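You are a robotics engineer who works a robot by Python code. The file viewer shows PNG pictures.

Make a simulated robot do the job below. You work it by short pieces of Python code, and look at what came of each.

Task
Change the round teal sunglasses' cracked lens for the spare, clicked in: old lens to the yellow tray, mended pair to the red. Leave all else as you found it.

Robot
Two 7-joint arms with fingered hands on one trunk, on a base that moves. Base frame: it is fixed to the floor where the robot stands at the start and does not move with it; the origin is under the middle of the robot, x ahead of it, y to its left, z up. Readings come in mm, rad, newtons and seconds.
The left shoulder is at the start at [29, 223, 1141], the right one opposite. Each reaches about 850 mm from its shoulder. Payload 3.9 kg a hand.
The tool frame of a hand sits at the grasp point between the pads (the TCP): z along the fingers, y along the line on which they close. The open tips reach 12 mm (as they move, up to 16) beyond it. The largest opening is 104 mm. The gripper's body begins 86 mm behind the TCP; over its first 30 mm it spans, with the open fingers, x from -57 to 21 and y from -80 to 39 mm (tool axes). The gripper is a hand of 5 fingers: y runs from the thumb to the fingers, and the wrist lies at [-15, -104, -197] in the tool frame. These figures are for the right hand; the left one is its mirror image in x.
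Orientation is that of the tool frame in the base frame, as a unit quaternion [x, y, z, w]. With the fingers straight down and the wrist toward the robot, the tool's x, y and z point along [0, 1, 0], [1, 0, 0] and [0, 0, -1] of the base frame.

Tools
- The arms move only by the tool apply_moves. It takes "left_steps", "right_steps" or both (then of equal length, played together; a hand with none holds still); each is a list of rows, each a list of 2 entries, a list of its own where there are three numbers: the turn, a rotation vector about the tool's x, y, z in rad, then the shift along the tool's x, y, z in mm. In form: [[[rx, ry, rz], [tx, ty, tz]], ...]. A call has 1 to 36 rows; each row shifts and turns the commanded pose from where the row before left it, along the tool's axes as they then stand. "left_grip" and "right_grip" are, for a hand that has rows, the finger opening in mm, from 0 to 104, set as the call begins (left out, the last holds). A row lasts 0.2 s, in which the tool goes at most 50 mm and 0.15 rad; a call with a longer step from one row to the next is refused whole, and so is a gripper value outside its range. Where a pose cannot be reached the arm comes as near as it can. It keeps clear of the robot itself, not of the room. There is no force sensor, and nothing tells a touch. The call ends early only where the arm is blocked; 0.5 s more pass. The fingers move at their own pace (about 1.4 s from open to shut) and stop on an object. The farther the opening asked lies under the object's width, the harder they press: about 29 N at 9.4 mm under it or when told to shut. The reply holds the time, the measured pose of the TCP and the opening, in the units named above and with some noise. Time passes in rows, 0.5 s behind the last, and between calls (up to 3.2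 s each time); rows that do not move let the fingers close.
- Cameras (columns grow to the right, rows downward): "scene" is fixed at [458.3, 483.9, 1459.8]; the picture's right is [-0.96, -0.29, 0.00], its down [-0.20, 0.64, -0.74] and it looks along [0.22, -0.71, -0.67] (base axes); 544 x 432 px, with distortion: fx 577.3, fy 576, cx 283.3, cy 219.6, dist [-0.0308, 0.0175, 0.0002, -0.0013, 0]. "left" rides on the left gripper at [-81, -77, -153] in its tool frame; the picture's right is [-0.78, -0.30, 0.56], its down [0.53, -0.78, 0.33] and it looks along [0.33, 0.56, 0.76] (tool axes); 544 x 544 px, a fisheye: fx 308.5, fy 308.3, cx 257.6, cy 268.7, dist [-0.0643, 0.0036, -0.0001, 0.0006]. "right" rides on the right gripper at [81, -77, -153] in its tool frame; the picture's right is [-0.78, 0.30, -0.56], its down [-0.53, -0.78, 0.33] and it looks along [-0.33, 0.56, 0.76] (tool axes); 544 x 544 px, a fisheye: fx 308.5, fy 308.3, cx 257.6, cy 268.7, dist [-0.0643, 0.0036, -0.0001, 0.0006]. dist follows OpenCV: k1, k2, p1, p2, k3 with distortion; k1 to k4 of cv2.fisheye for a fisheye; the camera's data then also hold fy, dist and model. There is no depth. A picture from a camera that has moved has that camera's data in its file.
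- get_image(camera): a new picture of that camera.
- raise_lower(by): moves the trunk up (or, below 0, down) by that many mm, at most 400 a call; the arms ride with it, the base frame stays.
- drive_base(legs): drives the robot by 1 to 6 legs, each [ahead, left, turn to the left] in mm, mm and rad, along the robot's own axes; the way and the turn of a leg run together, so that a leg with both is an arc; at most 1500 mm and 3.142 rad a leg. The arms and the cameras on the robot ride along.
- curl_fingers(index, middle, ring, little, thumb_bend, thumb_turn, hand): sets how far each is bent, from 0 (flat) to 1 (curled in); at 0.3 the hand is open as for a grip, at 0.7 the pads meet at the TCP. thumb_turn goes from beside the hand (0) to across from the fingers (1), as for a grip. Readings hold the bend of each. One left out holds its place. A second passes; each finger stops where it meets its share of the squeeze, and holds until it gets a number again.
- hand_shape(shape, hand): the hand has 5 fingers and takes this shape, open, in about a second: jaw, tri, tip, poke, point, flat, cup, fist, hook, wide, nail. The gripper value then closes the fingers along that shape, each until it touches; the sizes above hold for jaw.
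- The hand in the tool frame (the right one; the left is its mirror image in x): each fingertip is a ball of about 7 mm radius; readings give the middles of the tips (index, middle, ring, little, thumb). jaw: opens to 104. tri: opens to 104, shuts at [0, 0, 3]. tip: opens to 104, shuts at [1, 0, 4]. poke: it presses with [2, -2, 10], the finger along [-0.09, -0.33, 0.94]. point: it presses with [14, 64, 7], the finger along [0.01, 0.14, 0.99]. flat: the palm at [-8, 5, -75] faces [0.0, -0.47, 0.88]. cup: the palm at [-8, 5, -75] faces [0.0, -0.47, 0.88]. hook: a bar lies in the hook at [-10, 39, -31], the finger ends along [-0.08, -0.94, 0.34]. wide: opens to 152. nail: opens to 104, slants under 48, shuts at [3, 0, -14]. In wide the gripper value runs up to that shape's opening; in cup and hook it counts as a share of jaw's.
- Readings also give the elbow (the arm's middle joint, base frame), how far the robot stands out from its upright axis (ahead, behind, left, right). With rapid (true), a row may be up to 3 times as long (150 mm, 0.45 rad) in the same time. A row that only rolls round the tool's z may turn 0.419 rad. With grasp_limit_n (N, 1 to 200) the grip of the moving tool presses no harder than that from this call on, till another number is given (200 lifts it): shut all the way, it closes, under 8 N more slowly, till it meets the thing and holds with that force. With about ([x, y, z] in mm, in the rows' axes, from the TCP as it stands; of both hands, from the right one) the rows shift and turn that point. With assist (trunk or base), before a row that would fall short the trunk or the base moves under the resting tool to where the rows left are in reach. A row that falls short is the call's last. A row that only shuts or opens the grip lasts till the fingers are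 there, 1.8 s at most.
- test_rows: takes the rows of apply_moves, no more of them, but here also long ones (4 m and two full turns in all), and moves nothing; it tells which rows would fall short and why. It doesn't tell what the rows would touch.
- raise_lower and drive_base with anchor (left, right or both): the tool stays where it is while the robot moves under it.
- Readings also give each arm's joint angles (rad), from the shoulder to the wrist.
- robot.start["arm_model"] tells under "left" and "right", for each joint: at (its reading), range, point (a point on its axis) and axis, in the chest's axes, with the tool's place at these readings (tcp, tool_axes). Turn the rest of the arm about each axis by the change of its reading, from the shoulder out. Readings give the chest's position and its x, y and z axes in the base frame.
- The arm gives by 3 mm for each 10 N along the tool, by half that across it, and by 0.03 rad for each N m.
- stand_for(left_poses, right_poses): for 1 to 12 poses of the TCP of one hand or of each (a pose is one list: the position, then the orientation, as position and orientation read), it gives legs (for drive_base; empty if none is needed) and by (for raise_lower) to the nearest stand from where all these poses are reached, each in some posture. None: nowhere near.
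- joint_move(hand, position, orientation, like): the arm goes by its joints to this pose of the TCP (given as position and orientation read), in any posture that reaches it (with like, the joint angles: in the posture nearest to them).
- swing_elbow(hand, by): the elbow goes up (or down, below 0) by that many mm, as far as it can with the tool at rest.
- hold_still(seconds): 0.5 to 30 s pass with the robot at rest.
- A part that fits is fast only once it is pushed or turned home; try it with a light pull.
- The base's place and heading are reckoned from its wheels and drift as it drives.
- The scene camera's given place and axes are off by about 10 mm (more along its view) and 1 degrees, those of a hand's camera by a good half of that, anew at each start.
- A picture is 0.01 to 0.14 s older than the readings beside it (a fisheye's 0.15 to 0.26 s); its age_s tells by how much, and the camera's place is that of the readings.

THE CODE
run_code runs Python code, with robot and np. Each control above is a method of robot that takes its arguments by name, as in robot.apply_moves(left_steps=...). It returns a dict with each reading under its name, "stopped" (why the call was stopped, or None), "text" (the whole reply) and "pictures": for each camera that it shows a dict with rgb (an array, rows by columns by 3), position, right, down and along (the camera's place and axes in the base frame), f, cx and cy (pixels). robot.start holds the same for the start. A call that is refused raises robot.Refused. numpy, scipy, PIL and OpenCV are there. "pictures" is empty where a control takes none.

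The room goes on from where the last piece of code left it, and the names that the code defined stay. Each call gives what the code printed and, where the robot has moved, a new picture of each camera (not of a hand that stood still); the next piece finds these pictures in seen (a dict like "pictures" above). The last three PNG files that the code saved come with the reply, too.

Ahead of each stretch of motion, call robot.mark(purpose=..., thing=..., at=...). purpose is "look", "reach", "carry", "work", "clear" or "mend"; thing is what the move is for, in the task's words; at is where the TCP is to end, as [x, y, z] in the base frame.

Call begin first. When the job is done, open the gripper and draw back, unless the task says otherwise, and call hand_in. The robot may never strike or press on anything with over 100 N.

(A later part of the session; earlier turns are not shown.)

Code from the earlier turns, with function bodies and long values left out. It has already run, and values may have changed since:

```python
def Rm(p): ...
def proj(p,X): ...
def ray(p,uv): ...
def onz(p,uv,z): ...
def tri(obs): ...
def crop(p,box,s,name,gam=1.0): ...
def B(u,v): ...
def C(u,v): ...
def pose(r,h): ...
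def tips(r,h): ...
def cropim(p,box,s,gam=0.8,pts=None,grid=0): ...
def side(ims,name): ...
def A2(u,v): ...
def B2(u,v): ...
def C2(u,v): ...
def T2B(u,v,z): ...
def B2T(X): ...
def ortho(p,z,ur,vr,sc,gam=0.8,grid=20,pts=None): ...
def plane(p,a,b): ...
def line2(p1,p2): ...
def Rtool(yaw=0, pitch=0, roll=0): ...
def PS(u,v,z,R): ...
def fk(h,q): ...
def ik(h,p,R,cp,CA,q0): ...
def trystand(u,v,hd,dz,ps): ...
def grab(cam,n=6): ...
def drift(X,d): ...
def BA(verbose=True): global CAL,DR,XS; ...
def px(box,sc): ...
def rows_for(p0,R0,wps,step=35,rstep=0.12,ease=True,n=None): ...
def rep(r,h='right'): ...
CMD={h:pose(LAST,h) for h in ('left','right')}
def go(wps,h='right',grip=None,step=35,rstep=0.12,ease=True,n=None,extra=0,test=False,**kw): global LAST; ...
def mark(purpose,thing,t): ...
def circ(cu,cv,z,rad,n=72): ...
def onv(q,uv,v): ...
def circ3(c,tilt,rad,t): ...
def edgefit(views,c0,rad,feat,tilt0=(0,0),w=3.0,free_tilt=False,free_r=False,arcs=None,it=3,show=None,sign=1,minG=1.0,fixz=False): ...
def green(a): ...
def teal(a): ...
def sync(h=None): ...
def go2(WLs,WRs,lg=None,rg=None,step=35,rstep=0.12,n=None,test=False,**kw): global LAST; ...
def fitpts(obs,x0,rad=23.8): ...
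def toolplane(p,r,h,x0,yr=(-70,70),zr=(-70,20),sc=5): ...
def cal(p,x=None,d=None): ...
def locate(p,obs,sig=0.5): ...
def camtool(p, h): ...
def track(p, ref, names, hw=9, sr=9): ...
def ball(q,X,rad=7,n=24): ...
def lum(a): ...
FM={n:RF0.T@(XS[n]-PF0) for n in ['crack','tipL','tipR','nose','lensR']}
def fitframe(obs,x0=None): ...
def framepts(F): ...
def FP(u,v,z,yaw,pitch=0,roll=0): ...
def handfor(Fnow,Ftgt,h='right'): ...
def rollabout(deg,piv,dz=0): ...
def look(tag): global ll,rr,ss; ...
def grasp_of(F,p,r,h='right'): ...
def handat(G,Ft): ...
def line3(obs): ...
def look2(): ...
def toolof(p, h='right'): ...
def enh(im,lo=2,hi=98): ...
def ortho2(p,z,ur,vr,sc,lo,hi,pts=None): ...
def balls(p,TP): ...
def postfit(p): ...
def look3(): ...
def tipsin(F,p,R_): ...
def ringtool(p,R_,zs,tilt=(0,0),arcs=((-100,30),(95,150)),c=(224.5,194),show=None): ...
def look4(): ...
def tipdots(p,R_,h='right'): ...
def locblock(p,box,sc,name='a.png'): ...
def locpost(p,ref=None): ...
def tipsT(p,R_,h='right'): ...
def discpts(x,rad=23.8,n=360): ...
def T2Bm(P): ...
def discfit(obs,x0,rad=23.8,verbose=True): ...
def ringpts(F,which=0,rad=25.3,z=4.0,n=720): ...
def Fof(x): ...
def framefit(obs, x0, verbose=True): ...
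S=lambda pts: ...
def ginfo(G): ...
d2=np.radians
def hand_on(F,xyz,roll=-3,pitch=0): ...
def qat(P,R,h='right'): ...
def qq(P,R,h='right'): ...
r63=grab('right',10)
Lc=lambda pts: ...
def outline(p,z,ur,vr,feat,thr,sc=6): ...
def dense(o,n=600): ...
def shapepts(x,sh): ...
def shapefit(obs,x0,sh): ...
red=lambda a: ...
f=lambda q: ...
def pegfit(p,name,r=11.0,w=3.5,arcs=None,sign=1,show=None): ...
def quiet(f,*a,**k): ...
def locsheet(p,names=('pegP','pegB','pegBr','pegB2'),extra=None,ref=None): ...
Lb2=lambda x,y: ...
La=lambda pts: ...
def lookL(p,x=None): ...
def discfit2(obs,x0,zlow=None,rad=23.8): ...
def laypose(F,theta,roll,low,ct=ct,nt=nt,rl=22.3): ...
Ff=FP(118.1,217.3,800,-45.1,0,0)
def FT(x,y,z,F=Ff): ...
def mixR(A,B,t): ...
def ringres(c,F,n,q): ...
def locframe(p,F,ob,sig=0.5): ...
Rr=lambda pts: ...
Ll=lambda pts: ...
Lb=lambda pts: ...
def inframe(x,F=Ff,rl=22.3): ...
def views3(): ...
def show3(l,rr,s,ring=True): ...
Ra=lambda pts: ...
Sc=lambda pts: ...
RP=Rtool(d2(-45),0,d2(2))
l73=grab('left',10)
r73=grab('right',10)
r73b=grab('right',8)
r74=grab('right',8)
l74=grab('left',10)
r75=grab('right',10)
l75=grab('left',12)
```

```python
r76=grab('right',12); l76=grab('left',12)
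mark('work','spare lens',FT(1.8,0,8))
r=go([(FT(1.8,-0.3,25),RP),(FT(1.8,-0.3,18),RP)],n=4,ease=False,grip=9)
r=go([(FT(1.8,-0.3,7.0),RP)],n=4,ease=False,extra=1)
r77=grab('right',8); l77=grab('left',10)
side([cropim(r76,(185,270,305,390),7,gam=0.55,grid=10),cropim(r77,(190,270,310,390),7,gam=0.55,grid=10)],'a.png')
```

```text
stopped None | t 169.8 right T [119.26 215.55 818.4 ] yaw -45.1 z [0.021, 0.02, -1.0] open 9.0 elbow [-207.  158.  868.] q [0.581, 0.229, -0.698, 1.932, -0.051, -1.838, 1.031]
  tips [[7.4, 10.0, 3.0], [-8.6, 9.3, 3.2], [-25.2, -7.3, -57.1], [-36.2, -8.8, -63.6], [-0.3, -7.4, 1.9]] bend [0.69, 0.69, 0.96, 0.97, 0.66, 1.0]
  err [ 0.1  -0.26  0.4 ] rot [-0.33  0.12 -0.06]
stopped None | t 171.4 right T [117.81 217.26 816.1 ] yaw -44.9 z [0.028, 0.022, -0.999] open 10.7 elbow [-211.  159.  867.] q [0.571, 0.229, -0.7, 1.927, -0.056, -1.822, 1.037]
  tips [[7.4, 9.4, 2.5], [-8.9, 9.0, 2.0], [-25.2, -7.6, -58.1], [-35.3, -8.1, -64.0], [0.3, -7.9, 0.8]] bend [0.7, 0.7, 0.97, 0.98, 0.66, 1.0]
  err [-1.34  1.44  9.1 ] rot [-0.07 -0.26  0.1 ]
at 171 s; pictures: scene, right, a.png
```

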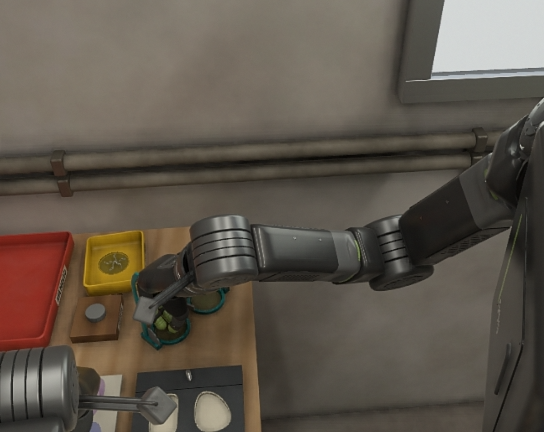

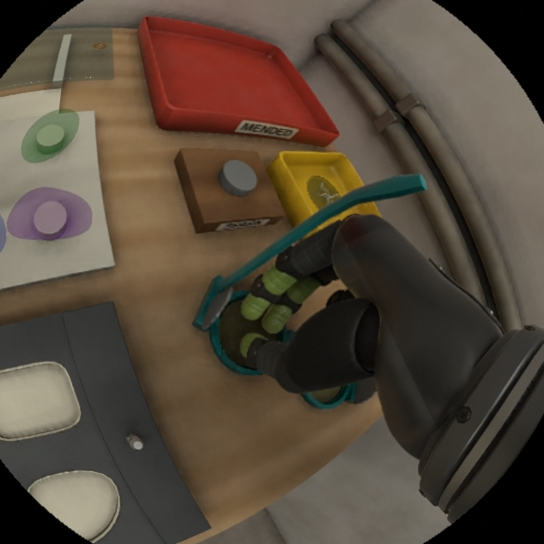

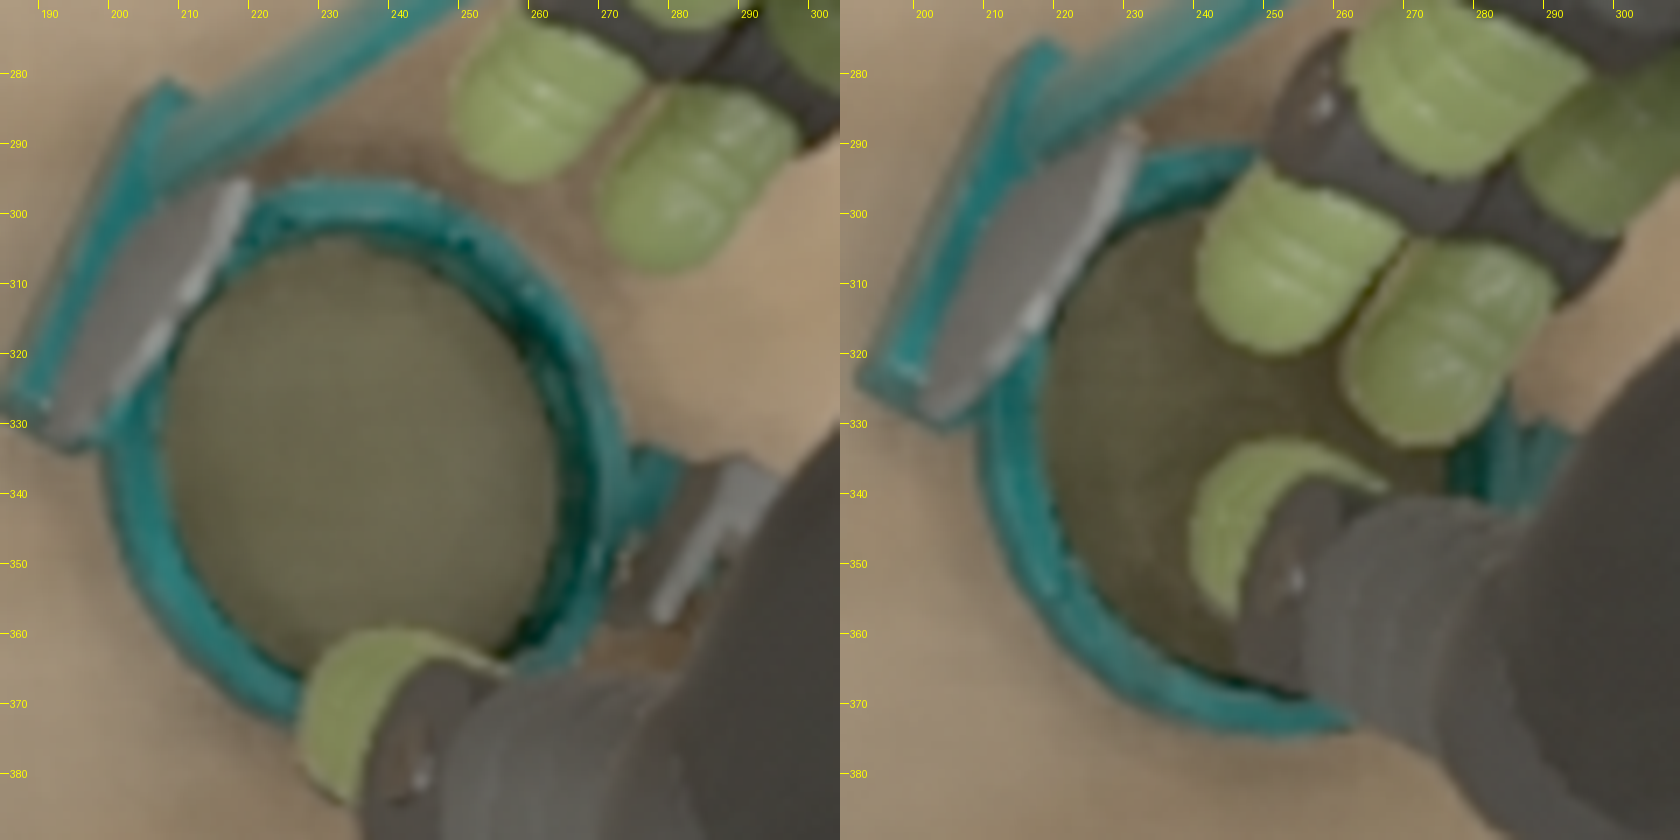

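```python
r=go([(FT(1.8,-0.3,4.5),RP)],n=1,ease=False)
RG2=Rtool(d2(-45),0,d2(-3))
mark('reach','teal sunglasses',FT(7,-34.5,16))
r=go([(FT(1.8,-0.3,20),RP)],n=2,ease=False)
r=go([(FT(2,-3,33),RP),(FT(7,-34.5,34),RG2)],n=4,grip=45)
r78=grab('right',12); l78=grab('left',16); s78=grab('scene',12)
side([cropim(r78,(130,250,330,420),5,gam=0.55,grid=10,pts=np.r_[proj(cal(r78),ringpts(Ff,0,n=24)),proj(cal(r78),ringpts(Ff,1,n=24))]),cropim(l78,(225,15,305,140),7,gam=0.55,grid=10)],'a.png')
```

```text
stopped None | t 172.1 right T [118.02 216.73 816.5 ] yaw -45.0 z [0.033, 0.019, -0.999] open 7.5 elbow [-208.  162.  866.] q [0.569, 0.229, -0.7, 1.929, -0.059, -1.819, 1.037]
  tips [[7.9, 8.2, 2.7], [-9.3, 9.3, 3.1], [-25.3, -5.9, -59.7], [-35.7, -6.2, -66.8], [0.0, -7.9, 1.5]] bend [0.7, 0.7, 0.98, 1.0, 0.67, 1.0]
  err [-1.13  0.92 12.  ] rot [-0.13 -0.58  0.03]
stopped None | t 173.1 right T [118.79 215.97 821.9 ] yaw -45.1 z [0.023, 0.019, -1.0] open 8.6 elbow [-204.  160.  870.] q [0.583, 0.223, -0.695, 1.937, -0.054, -1.847, 1.026]
  tips [[8.2, 10.9, 3.8], [-9.1, 11.8, 4.8], [-24.8, -6.2, -56.0], [-36.6, -8.3, -61.7], [-0.2, -11.6, 2.9]] bend [0.67, 0.67, 0.96, 0.97, 0.67, 1.0]
  err [-0.37  0.16  1.9 ] rot [-0.36 -0.04 -0.06]
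stopped None | t 174.3 right T [ 98.35 189.37 835.1 ] yaw -45.1 z [-0.038, -0.038, -0.999] open 45.1 elbow [-208.  140.  877.] q [0.602, 0.274, -0.672, 1.986, -0.031, -1.934, 0.958]
  tips [[9.1, 28.7, 4.0], [-9.2, 29.3, 4.0], [-24.8, -6.2, -56.0], [-36.6, -8.3, -61.7], [-1.2, -30.9, 3.2]] bend [0.53, 0.53, 0.95, 0.96, 0.52, 1.0]
  err [-0.25  1.38  1.1 ] rot [-0.05  0.01 -0.06]
at 174 s; pictures: scene, right, a.png
```

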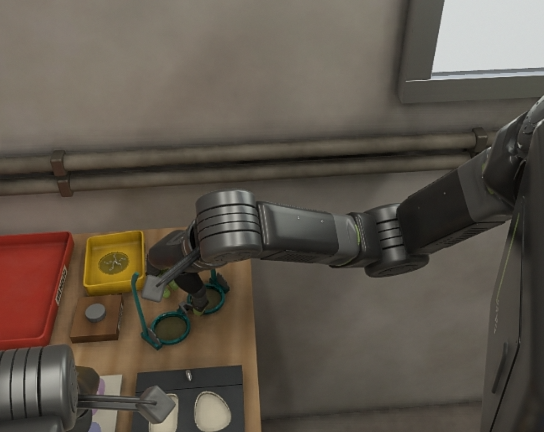

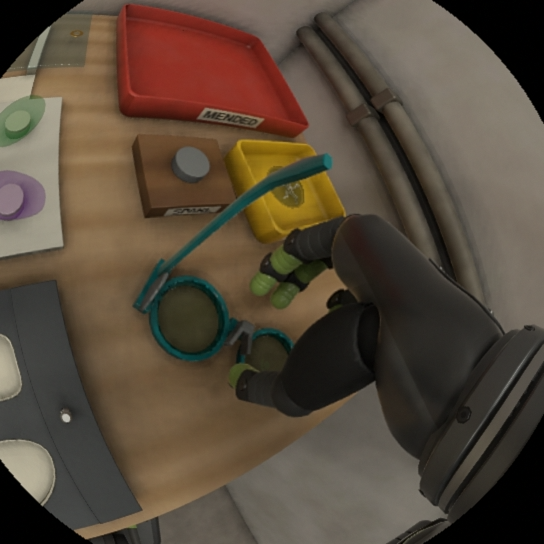

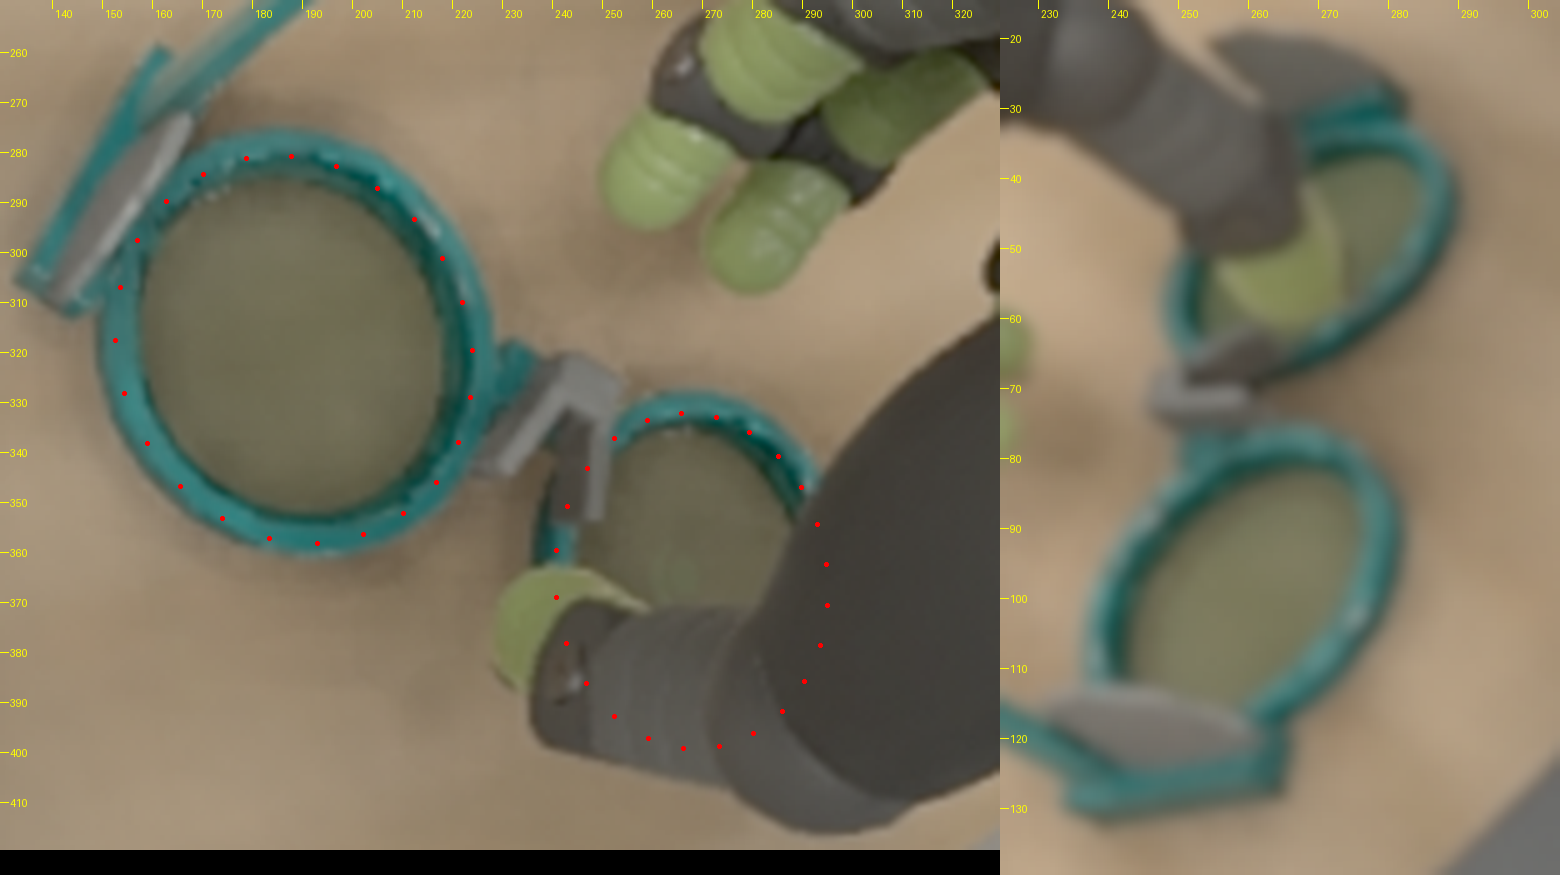

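```python
tg=FT(9.0,-35.2,14.0)
mark('reach','teal sunglasses',tg)
r=go([(FT(9,-35.2,22),RG2),(tg,RG2)],n=4)
p=grab('right',6)
Ra=None
side([cropim(p,(130,250,330,420),5,gam=0.55,grid=10,pts=np.r_[proj(cal(p),ringpts(Ff,0,n=24)),proj(cal(p),ringpts(Ff,1,n=24))]),cropim(r63,(130,250,330,420),5,gam=0.55,grid=10)],'a.png')
Pt,Rt=toolof(p); print('TCP in frame',(Ff[1].T@(Pt-Ff[0])).round(1))
```

```text
stopped None | t 175.6 right T [ 99.3  186.24 815.2 ] yaw -44.9 z [-0.037, -0.038, -0.999] open 45.1 elbow [-221.  146.  871.] q [0.569, 0.283, -0.679, 1.953, -0.045, -1.873, 0.97]
  tips [[9.1, 28.7, 4.0], [-9.2, 29.3, 4.0], [-24.8, -6.2, -56.0], [-36.6, -8.3, -61.7], [-1.2, -30.9, 3.2]] bend [0.53, 0.53, 0.95, 0.96, 0.52, 1.0]
  err [-0.22  0.16  1.2 ] rot [-0.05  0.01  0.1 ]
TCP in frame [  9.1 -33.6  14.4]
at 176 s; pictures: scene, right, a.png
```

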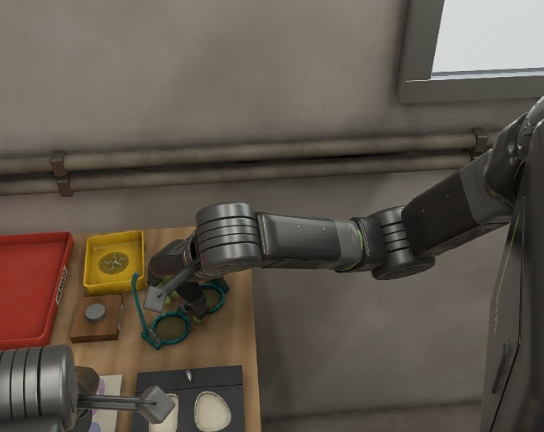

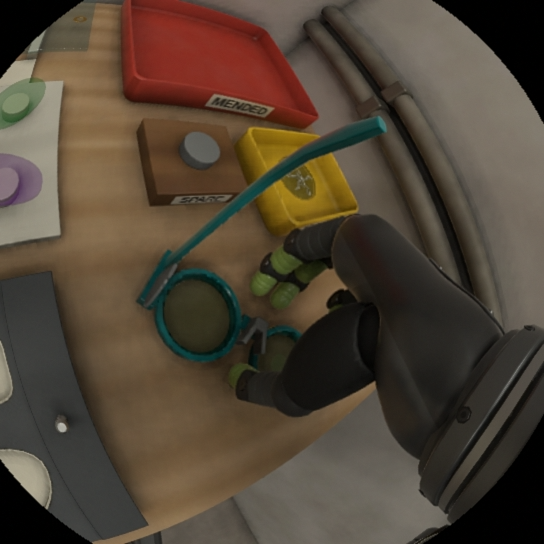

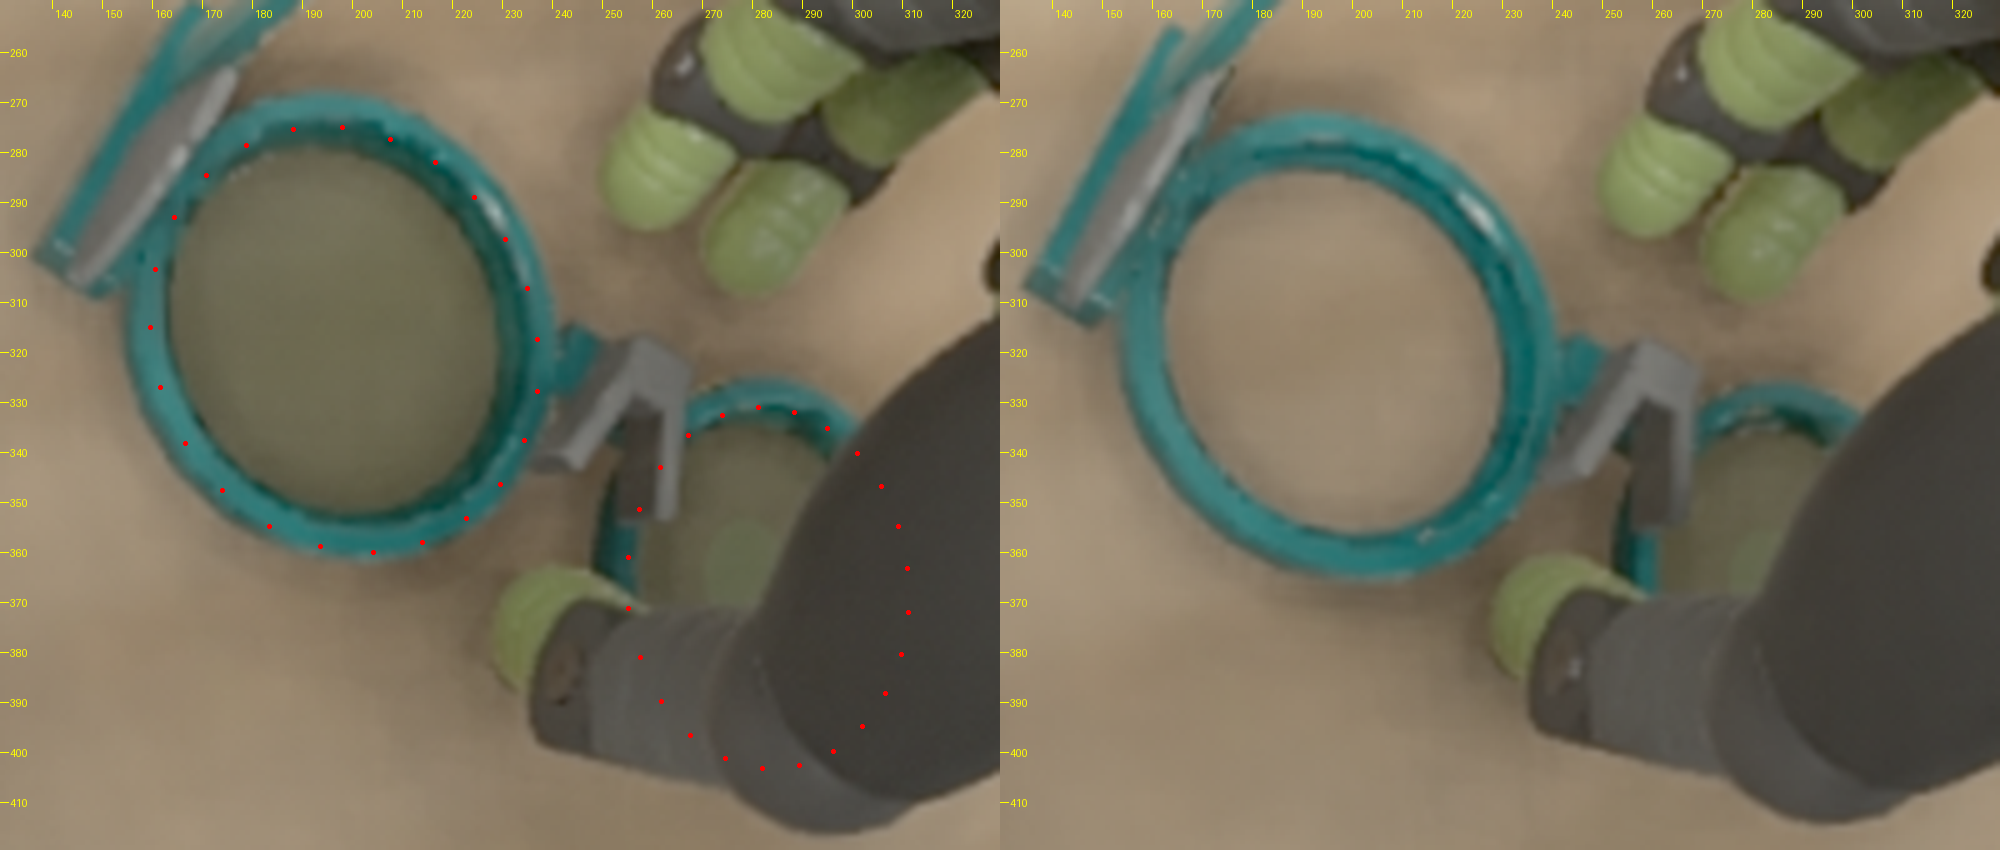

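```python
r=go([(tg+[0,0,0.3],RG2)],n=1,ease=False,grip=0,extra=3,grasp_limit_n=14)
p=grab('right',6)
side([cropim(p,(130,250,330,420),5,gam=0.55,grid=10)],'a.png')
```

```text
stopped None | t 178.1 right T [100.62 187.31 816.8 ] yaw -45.1 z [-0.038, -0.038, -0.999] open 7.5 elbow [-219.  146.  870.] q [0.571, 0.284, -0.679, 1.955, -0.047, -1.873, 0.97]
  tips [[8.5, 6.7, 3.2], [-9.6, 7.1, 2.9], [-25.2, -7.1, -59.1], [-36.6, -8.4, -65.1], [0.0, -6.8, 1.2]] bend [0.7, 0.7, 0.98, 0.98, 0.67, 1.0]
  err [1.11 1.23 2.5 ] rot [-0.05  0.01 -0.06]
at 178 s; pictures: scene, right, a.png
```

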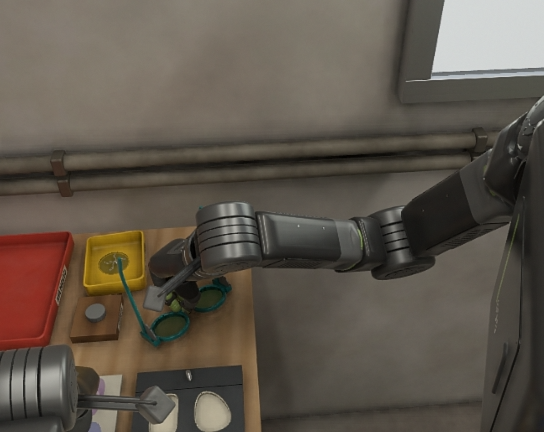

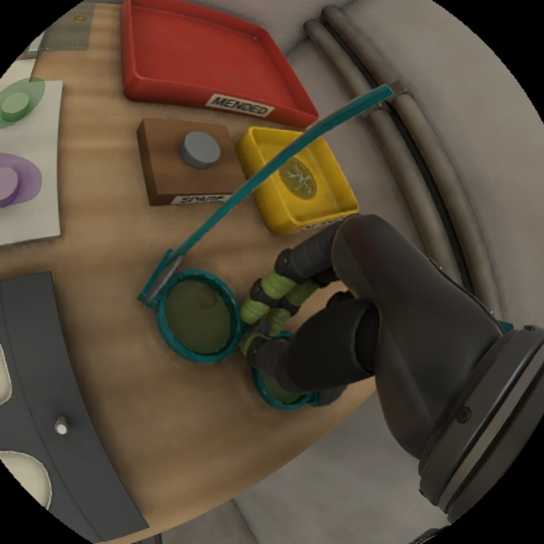

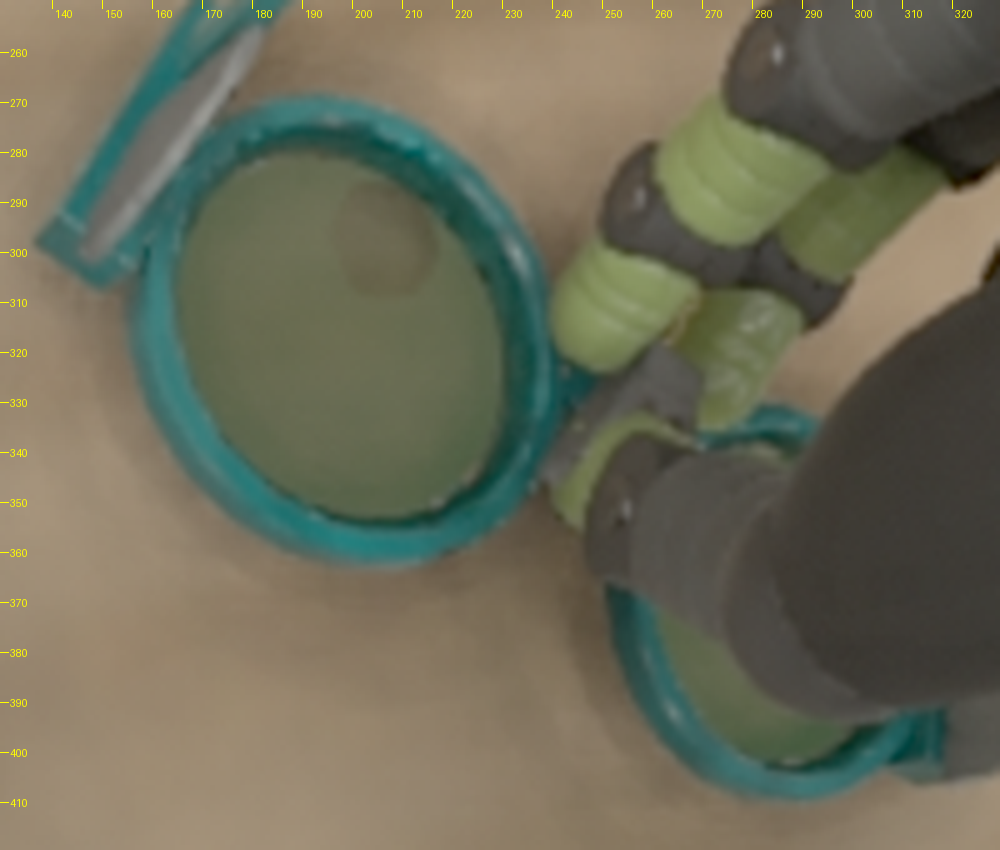

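```python
c0=B2T(CMD['right'][0])
RQ=Rtool(d2(-70),d2(13),d2(-3))
wps=[(c0+[0,0,20],mixR(RG2,RQ,0.1)),(c0+[25,0,46],mixR(RG2,RQ,0.45)),((195,172,858),RQ)]
go(wps,test=True,n=9)
mark('carry','mended sunglasses',(195,172,858))
r=go(wps,n=9)
r80=grab('right',10); l80=grab('left',10); s80=grab('scene',8)
side([cropim(r80,(130,230,350,420),4.5,gam=0.6,grid=10),cropim(s80,(40,210,190,340),6,gam=0.6,grid=10)],'a.png')
side([cropim(l80,(60,30,230,210),5,gam=0.6,grid=10),cropim(r80,(330,60,440,140),5,gam=0.6,grid=10)],'b.png')
```

```text
[[100. 186. 814.]
 [100. 186. 826.]
 [100. 186. 839.]
 [108. 186. 851.]
 [121. 186. 860.]
 [134. 185. 860.]
 [151. 182. 860.]
 [167. 179. 860.]
 [183. 175. 859.]
 [195. 172. 858.]]
every row is in reach
right fingertips at the last pose, as now bent (base frame): [[859.0, 60.0, 858.0], [847.0, 48.0, 859.0], [818.0, 60.0, 917.0], [809.0, 55.0, 923.0], [844.0, 65.0, 857.0]]
stopped None | t 180.9 right T [195.36 172.27 859.8 ] yaw -69.9 z [0.029, -0.235, -0.971] open 5.7 elbow [-122.  209.  910.] q [0.803, -0.026, -0.698, 1.466, -0.476, -1.937, 1.192]
  tips [[7.6, 8.0, 3.6], [-9.1, 8.1, 3.6], [-25.1, -5.8, -64.9], [-36.6, -6.2, -70.3], [-1.1, -5.2, 1.1]] bend [0.7, 0.7, 1.0, 1.0, 0.68, 1.0]
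  err [0.36 0.27 1.8 ] rot [-0.33 -0.19  0.04]
at 181 s; pictures: scene, right, a.png, b.png
```

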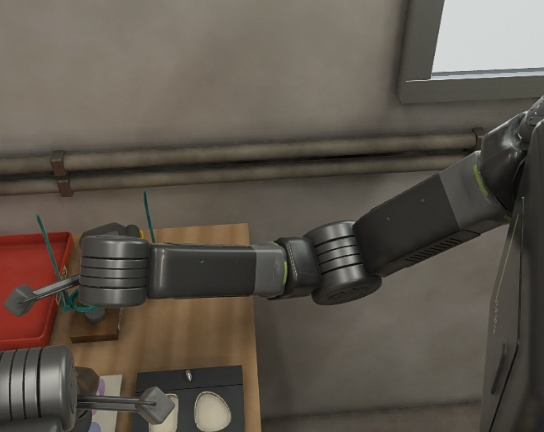

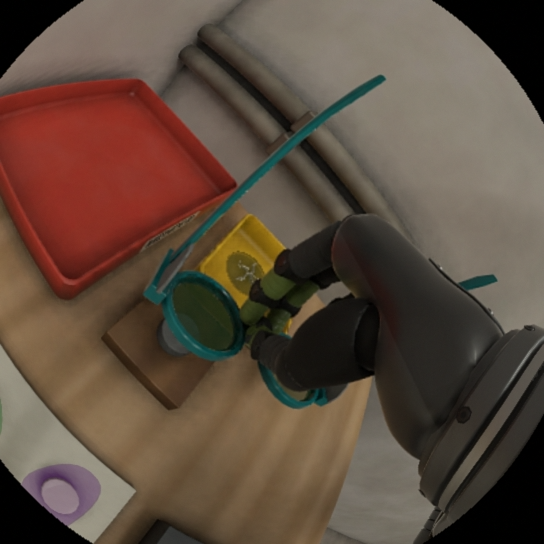

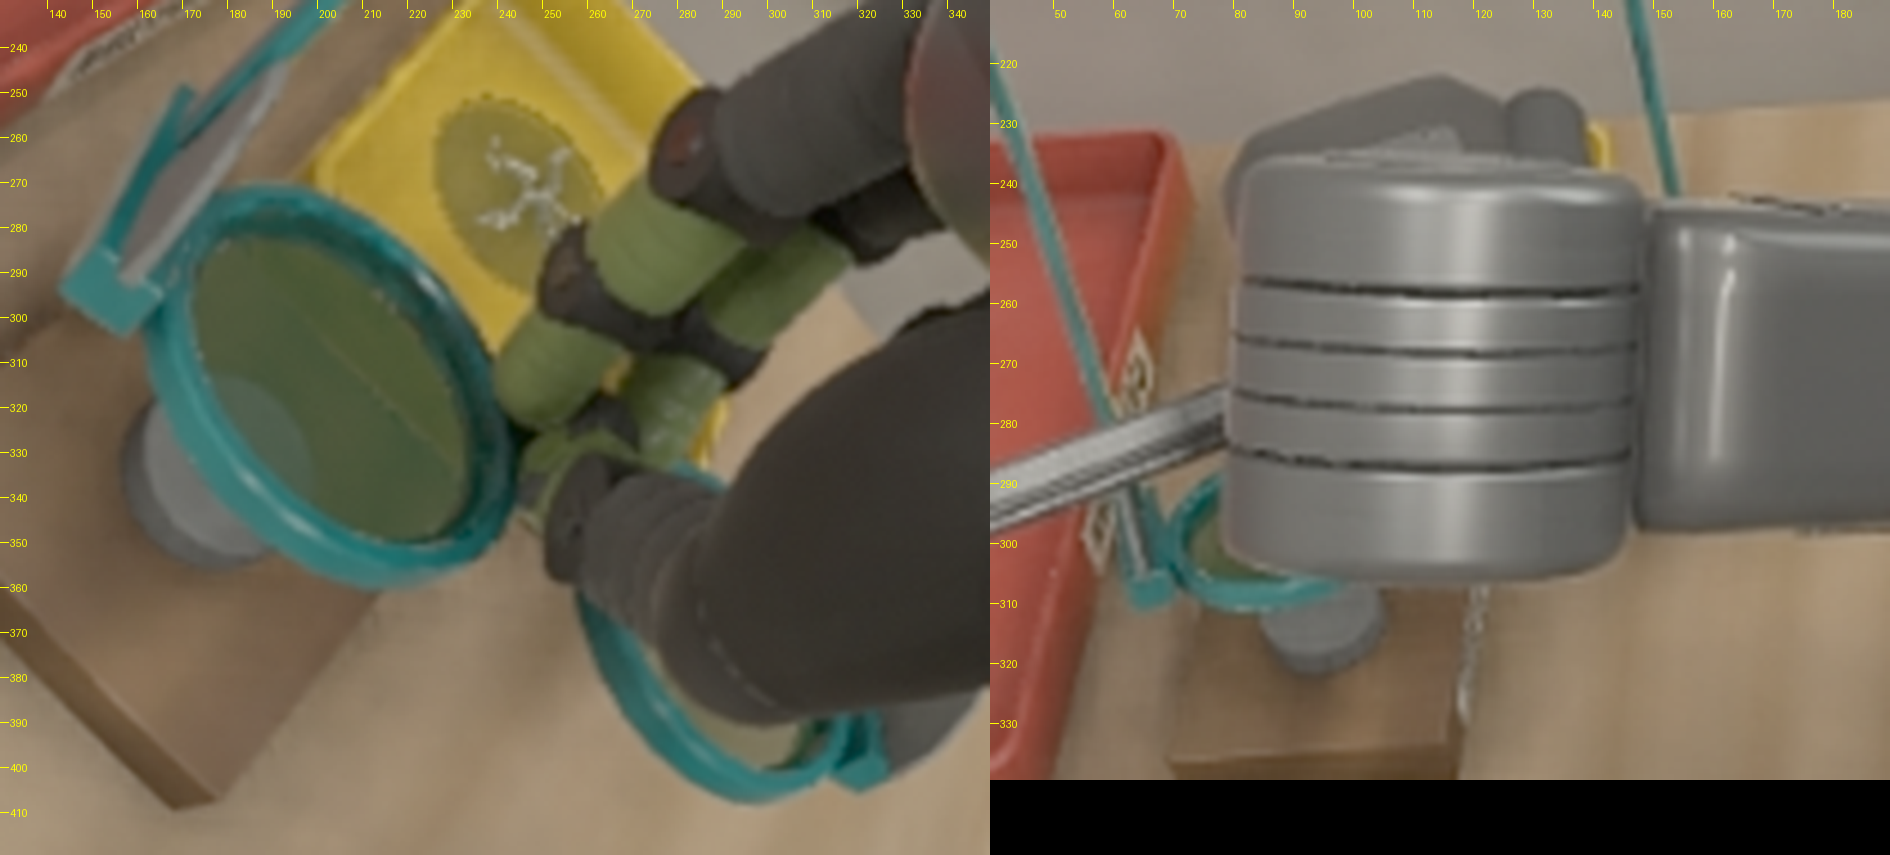

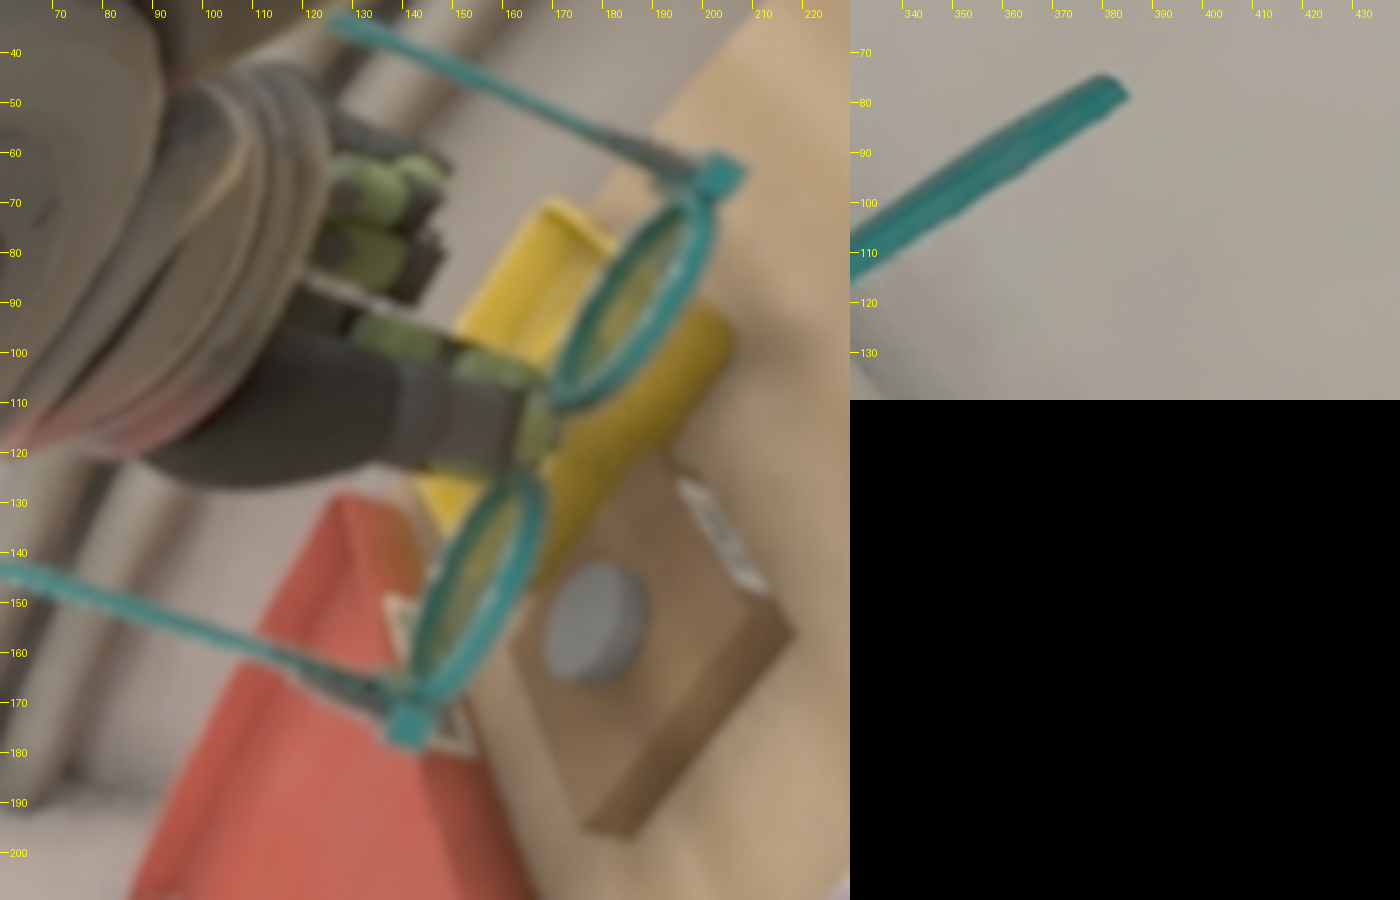

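```python
Lq=lambda x,y:np.array([x/5+60-.5,y/5+30-.5])
o=locsheet(l80,names=('pegP','pegB','pegBr','pegB2'),extra={'ped':Lq(581,622),'blockf_low':Lq(632,840),'blockc_low':Lq(797,636)})
Rq=lambda x,y:np.array([x/4.5+130-.5,y/4.5+230-.5])
o={'blockc':Rq(220,799),'blockc_low':Rq(175,810),'ped':Rq(228,467),'blockf':np.array([105.5,333.0]),'sheet1':np.array([136.0,489.5])}
for k in o: print(k,o[k].round(1),proj(cal(r80),np.array(XS[k])[None])[0].round(1))
locate(r80,o)
A=lambda f,pts:np.array([f(*q) for q in pts])
obs=[(r80,'L',A(Rq,[(165,330),(195,235),(270,205),(360,240),(450,330),(495,440),(465,530),(390,563),(290,520),(205,430)])),
(r80,'R',A(Rq,[(590,625),(640,720),(720,778),(790,782),(838,730)])),(r80,'tipL',[((1115-850)/5+330-.5,84/5+60-.5)]),(r80,'tipR',[(495,277)]),
(l80,'L',A(Lq,[(520,475),(535,510),(490,610),(440,690),(420,650),(460,545)])),
(l80,'R',A(Lq,[(695,200),(702,240),(650,335),(580,400),(560,375),(615,275)])),(l80,'tipL',[(128.5,63.5)])]
obs=obs[:-1]
xf=framefit(obs,[224,193,850,-70,8,0]); F80=FP(*xf)
Pt,Rt=toolof(r80); print(B2T(Pt))
G80=(Rt.T@(F80[0]-Pt),Rt.T@F80[1]); ginfo(G80)
for k in FM: print(k,B2T(F80[0]+F80[1]@np.array(FM[k],float)).round(1))
```

```text
fix [ 0.06 -0.14 -0.15] [ 0.96 -0.4   0.71] rms 0.43
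['pegP', 'pegB', 'pegBr', 'pegB2', 'ped', 'blockf_low', 'blockc_low']
blockc [178.4 407.1] [177.8 407.8]
blockc_low [168.4 409.5] [167.8 410. ]
ped [180.2 333.3] [181.4 332.9]
blockf [105.5 333. ] [105.2 330.1]
sheet1 [136.  489.5] [134.8 490.7]
fix [ 0.1  -0.1  -0.47] [ 0.94 -0.68 -2.18] rms 0.65
frame [225.7 193.9 851.2 -72.5  10.8   2. ] rms 1.61 4.3
[196.06 173.02 858.41]
TCP in frame [  9.5 -34.3  10.3] tool z in frame [ 0.41 -0.07 -0.91] tool y [0.91 0.06 0.41]
crack [223.3 192.5 853.9]
tipL [257.6 179.7 997.6]
tipR [129.6 140.8 993.3]
nose [196.4 170.5 862.6]
lensR [158.5 173.2 849.1]
nearbot [257.1 217.  855.1]
farbot [268.1 185.9 849.3]
shield [258.3 195.2 884.1]
cL [225.8 193.3 854.5]
cR [159.5 172.8 852.2]
at 181 s; pictures: none, as the robot has not moved
```

```python
offs=B2T(Pt)-B2T(CMD['right'][0])
P1,R1=handat(G80,FP(224.4,193.1,830,-77,3,1)); P2,_=handat(G80,FP(224.4,193.1,818.8,-77,3,1))
P1=P1-offs; P2=P2-offs; print(P1,P2,qq(P2,R1))
go([(P1,R1),(P2,R1)],test=True,n=6)
mark('work','spare lens',P2)
r=go([(P1,R1)],n=4)
r81=grab('right',8)
r=go([(P2,R1)],n=4,ease=False)
r82=grab('right',8); l82=grab('left',10)
side([cropim(r81,(130,230,330,420),4.5,gam=0.6,grid=10),cropim(r82,(130,230,330,420),4.5,gam=0.6,grid=10)],'a.png')
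side([cropim(l82,(120,60,240,210),7,gam=0.6,grid=10)],'b.png')
```

```text
[192.04 174.65 838.75] [192.04 174.65 827.55] (array([ 0.64, -0.04, -0.81,  1.34, -0.58, -1.91,  1.35]), 0.006, array([-126.,  221.,  906.]))
[[195. 172. 858.]
 [194. 173. 857.]
 [193. 174. 855.]
 [193. 174. 849.]
 [192. 175. 843.]
 [192. 175. 835.]
 [192. 175. 828.]]
every row is in reach
right fingertips at the last pose, as now bent (base frame): [[856.0, 59.0, 829.0], [843.0, 49.0, 829.0], [811.0, 71.0, 890.0], [800.0, 66.0, 895.0], [841.0, 64.0, 827.0]]
stopped None | t 182.2 right T [189.82 173.56 840.  ] yaw -73.7 z [0.028, -0.372, -0.928] open 5.7 elbow [-120.  209.  908.] q [0.806, -0.017, -0.841, 1.384, -0.55, -1.962, 1.339]
  tips [[7.6, 8.0, 3.6], [-9.1, 8.1, 3.6], [-25.1, -5.8, -64.9], [-36.6, -6.2, -70.3], [-1.1, -5.2, 1.1]] bend [0.7, 0.7, 1.0, 1.0, 0.68, 1.0]
  err [-2.22 -1.09  1.25] rot [-0.31 -0.21  0.28]
stopped None | t 183.4 right T [191.58 172.58 831.5 ] yaw -73.7 z [0.034, -0.374, -0.927] open 4.9 elbow [-123.  211.  905.] q [0.794, -0.021, -0.841, 1.368, -0.555, -1.941, 1.36]
  tips [[7.6, 8.0, 3.6], [-8.5, 8.8, 4.0], [-25.1, -5.8, -64.9], [-36.6, -6.2, -70.3], [-0.9, -3.8, 0.0]] bend [0.7, 0.69, 1.0, 1.0, 0.68, 1.0]
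  err [-0.46 -2.06  3.95] rot [-0.31 -0.57  0.34]
at 183 s; pictures: scene, right, a.png, b.png
```

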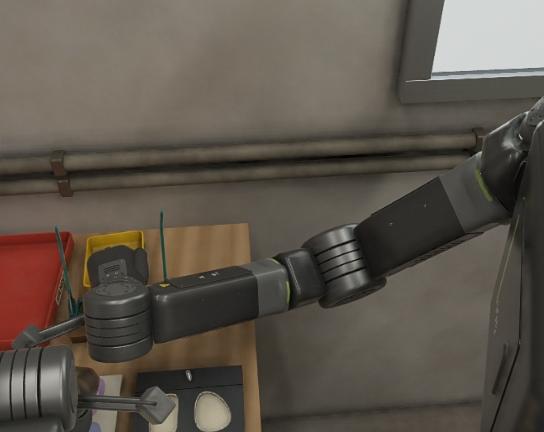

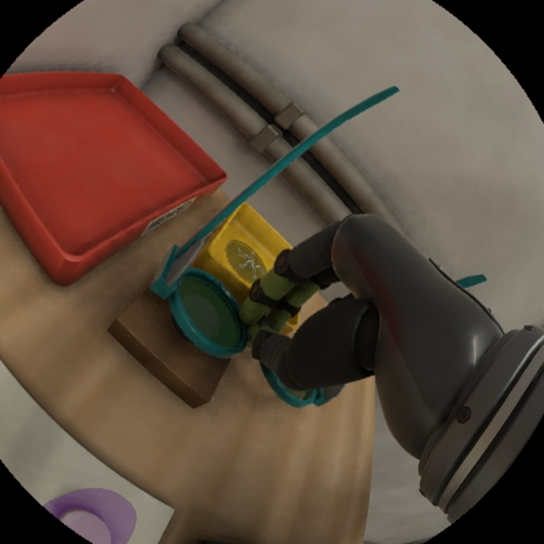

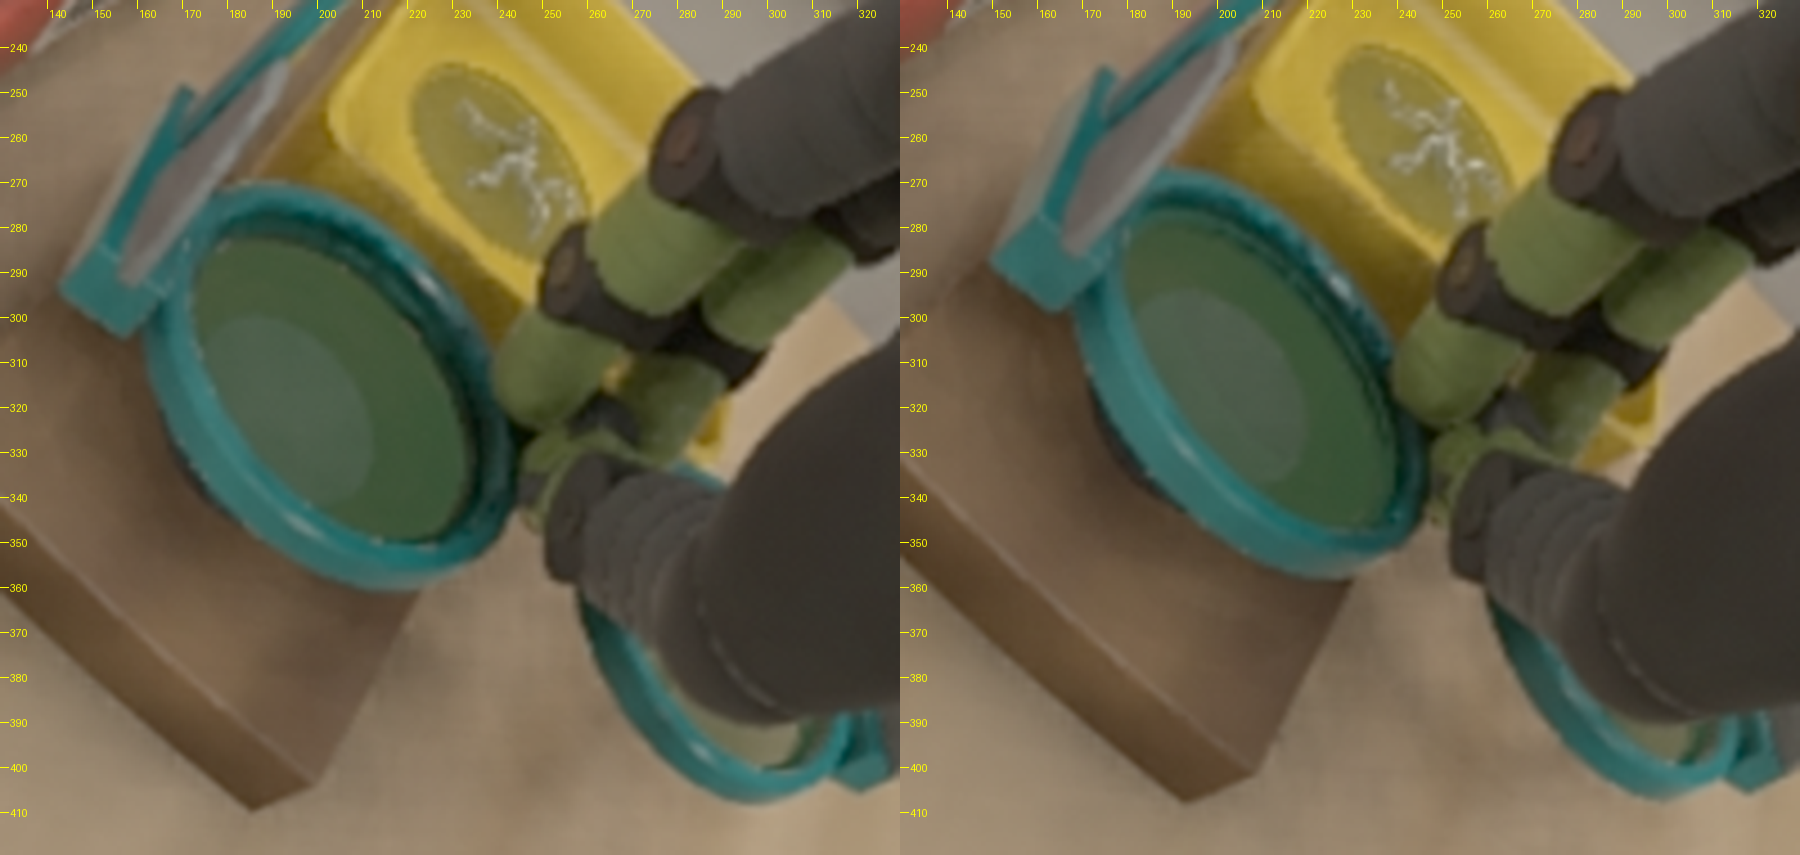

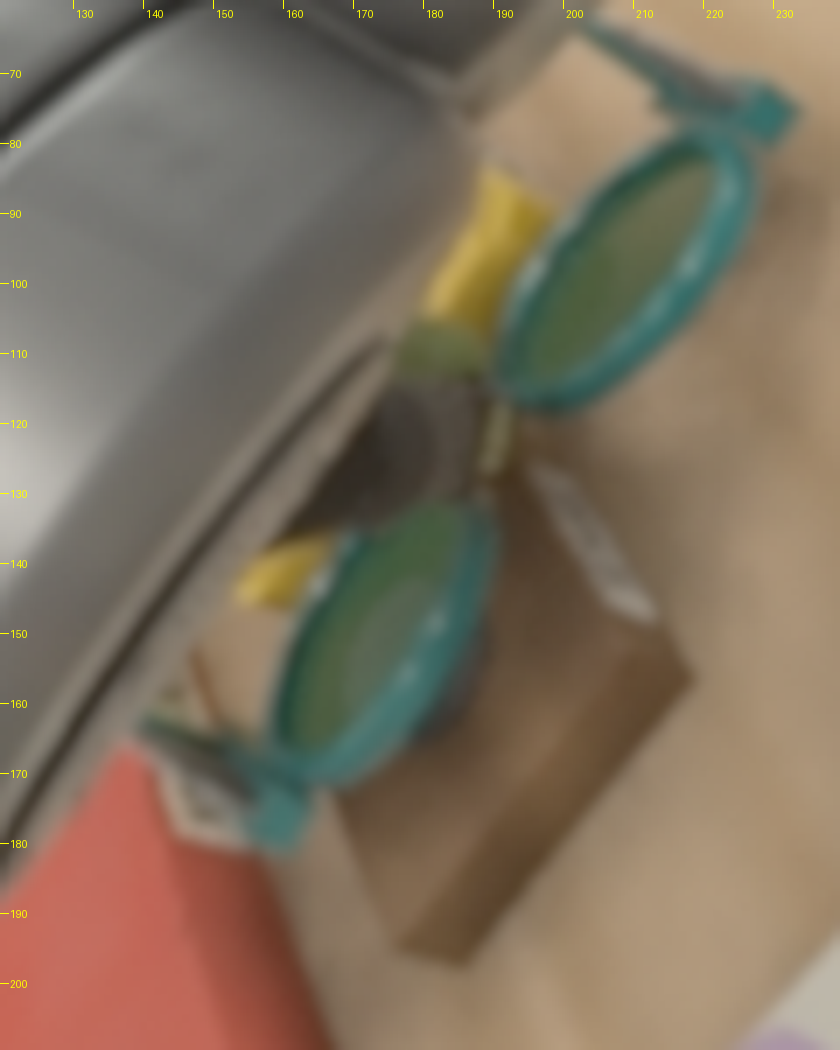

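```python
l82['fix']=l80['fix']
Rq2=lambda x,y:np.array([(x-900)/4.5+130-.5,y/4.5+230-.5])
o={'blockc':Rq2(1255,774),'blockc_low':Rq2(1187,804),'ped':Rq2(1222,385),'blockf':np.array([117.5,320.5]),'sheet1':np.array([174.5,509.0])}
for k in o: print(k,o[k].round(1),proj(cal(r82),np.array(XS[k])[None])[0].round(1))
o.pop('blockf'); locate(r82,o)
Lq2=lambda x,y:np.array([x/7+120-.5,y/7+60-.5])
obs=[(r82,'L',A(Rq2,[(1098,330),(1115,225),(1180,192),(1270,232),(1360,325),(1412,440),(1392,520),(1330,552),(1230,515),(1140,425)])),
(r82,'R',A(Rq2,[(1505,625),(1555,720),(1630,775),(1690,780),(1735,730)])),(r82,'tipL',[(396,90)]),(r82,'tipR',[(484,277.5)]),
(l82,'L',A(Lq2,[(478,530),(455,640),(385,735),(320,770),(285,720),(310,620)])),
(l82,'R',A(Lq2,[(715,140),(735,200),(680,305),(590,385),(525,395),(520,320),(600,205)]))]
xf=framefit(obs,[224,193,823,-77,3,4]); F82=FP(*xf)
print('post centre in frame',(F82[1].T@(np.array(XS['ped'])-F82[0])).round(1))
t=np.linspace(0,2*np.pi,72); E=np.array([F82[1].T@(T2B(224.4+14*np.cos(a),193.1+14*np.sin(a),823.8)-F82[0]) for a in t])
print('post edge: max radius',np.hypot(E[:,0],E[:,1]).max().round(1),'z range',E[:,2].min().round(1),E[:,2].max().round(1))
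side([cropim(r81,(160,262,255,365),9,gam=0.5,grid=10),cropim(r82,(165,260,260,363),9,gam=0.5,grid=10)],'a.png')
```

```text
blockc [208.4 401.5] [210.  400.6]
blockc_low [193.3 408.2] [195.1 407. ]
ped [201.1 315.1] [203.1 314.6]
blockf [117.5 320.5] [117.4 315.7]
sheet1 [174.5 509. ] [176.2 508.7]
fix [-0.04 -0.12 -0.03] [ 0.67 -0.28  0.14] rms 0.23
frame [222.6 190.5 823.8 -75.3   5.7   4.5] rms 1.75 5.1
post centre in frame [-2.1  2.3 -0.4]
post edge: max radius 17.0 z range -2.2 1.4
at 183 s; pictures: a.png
```

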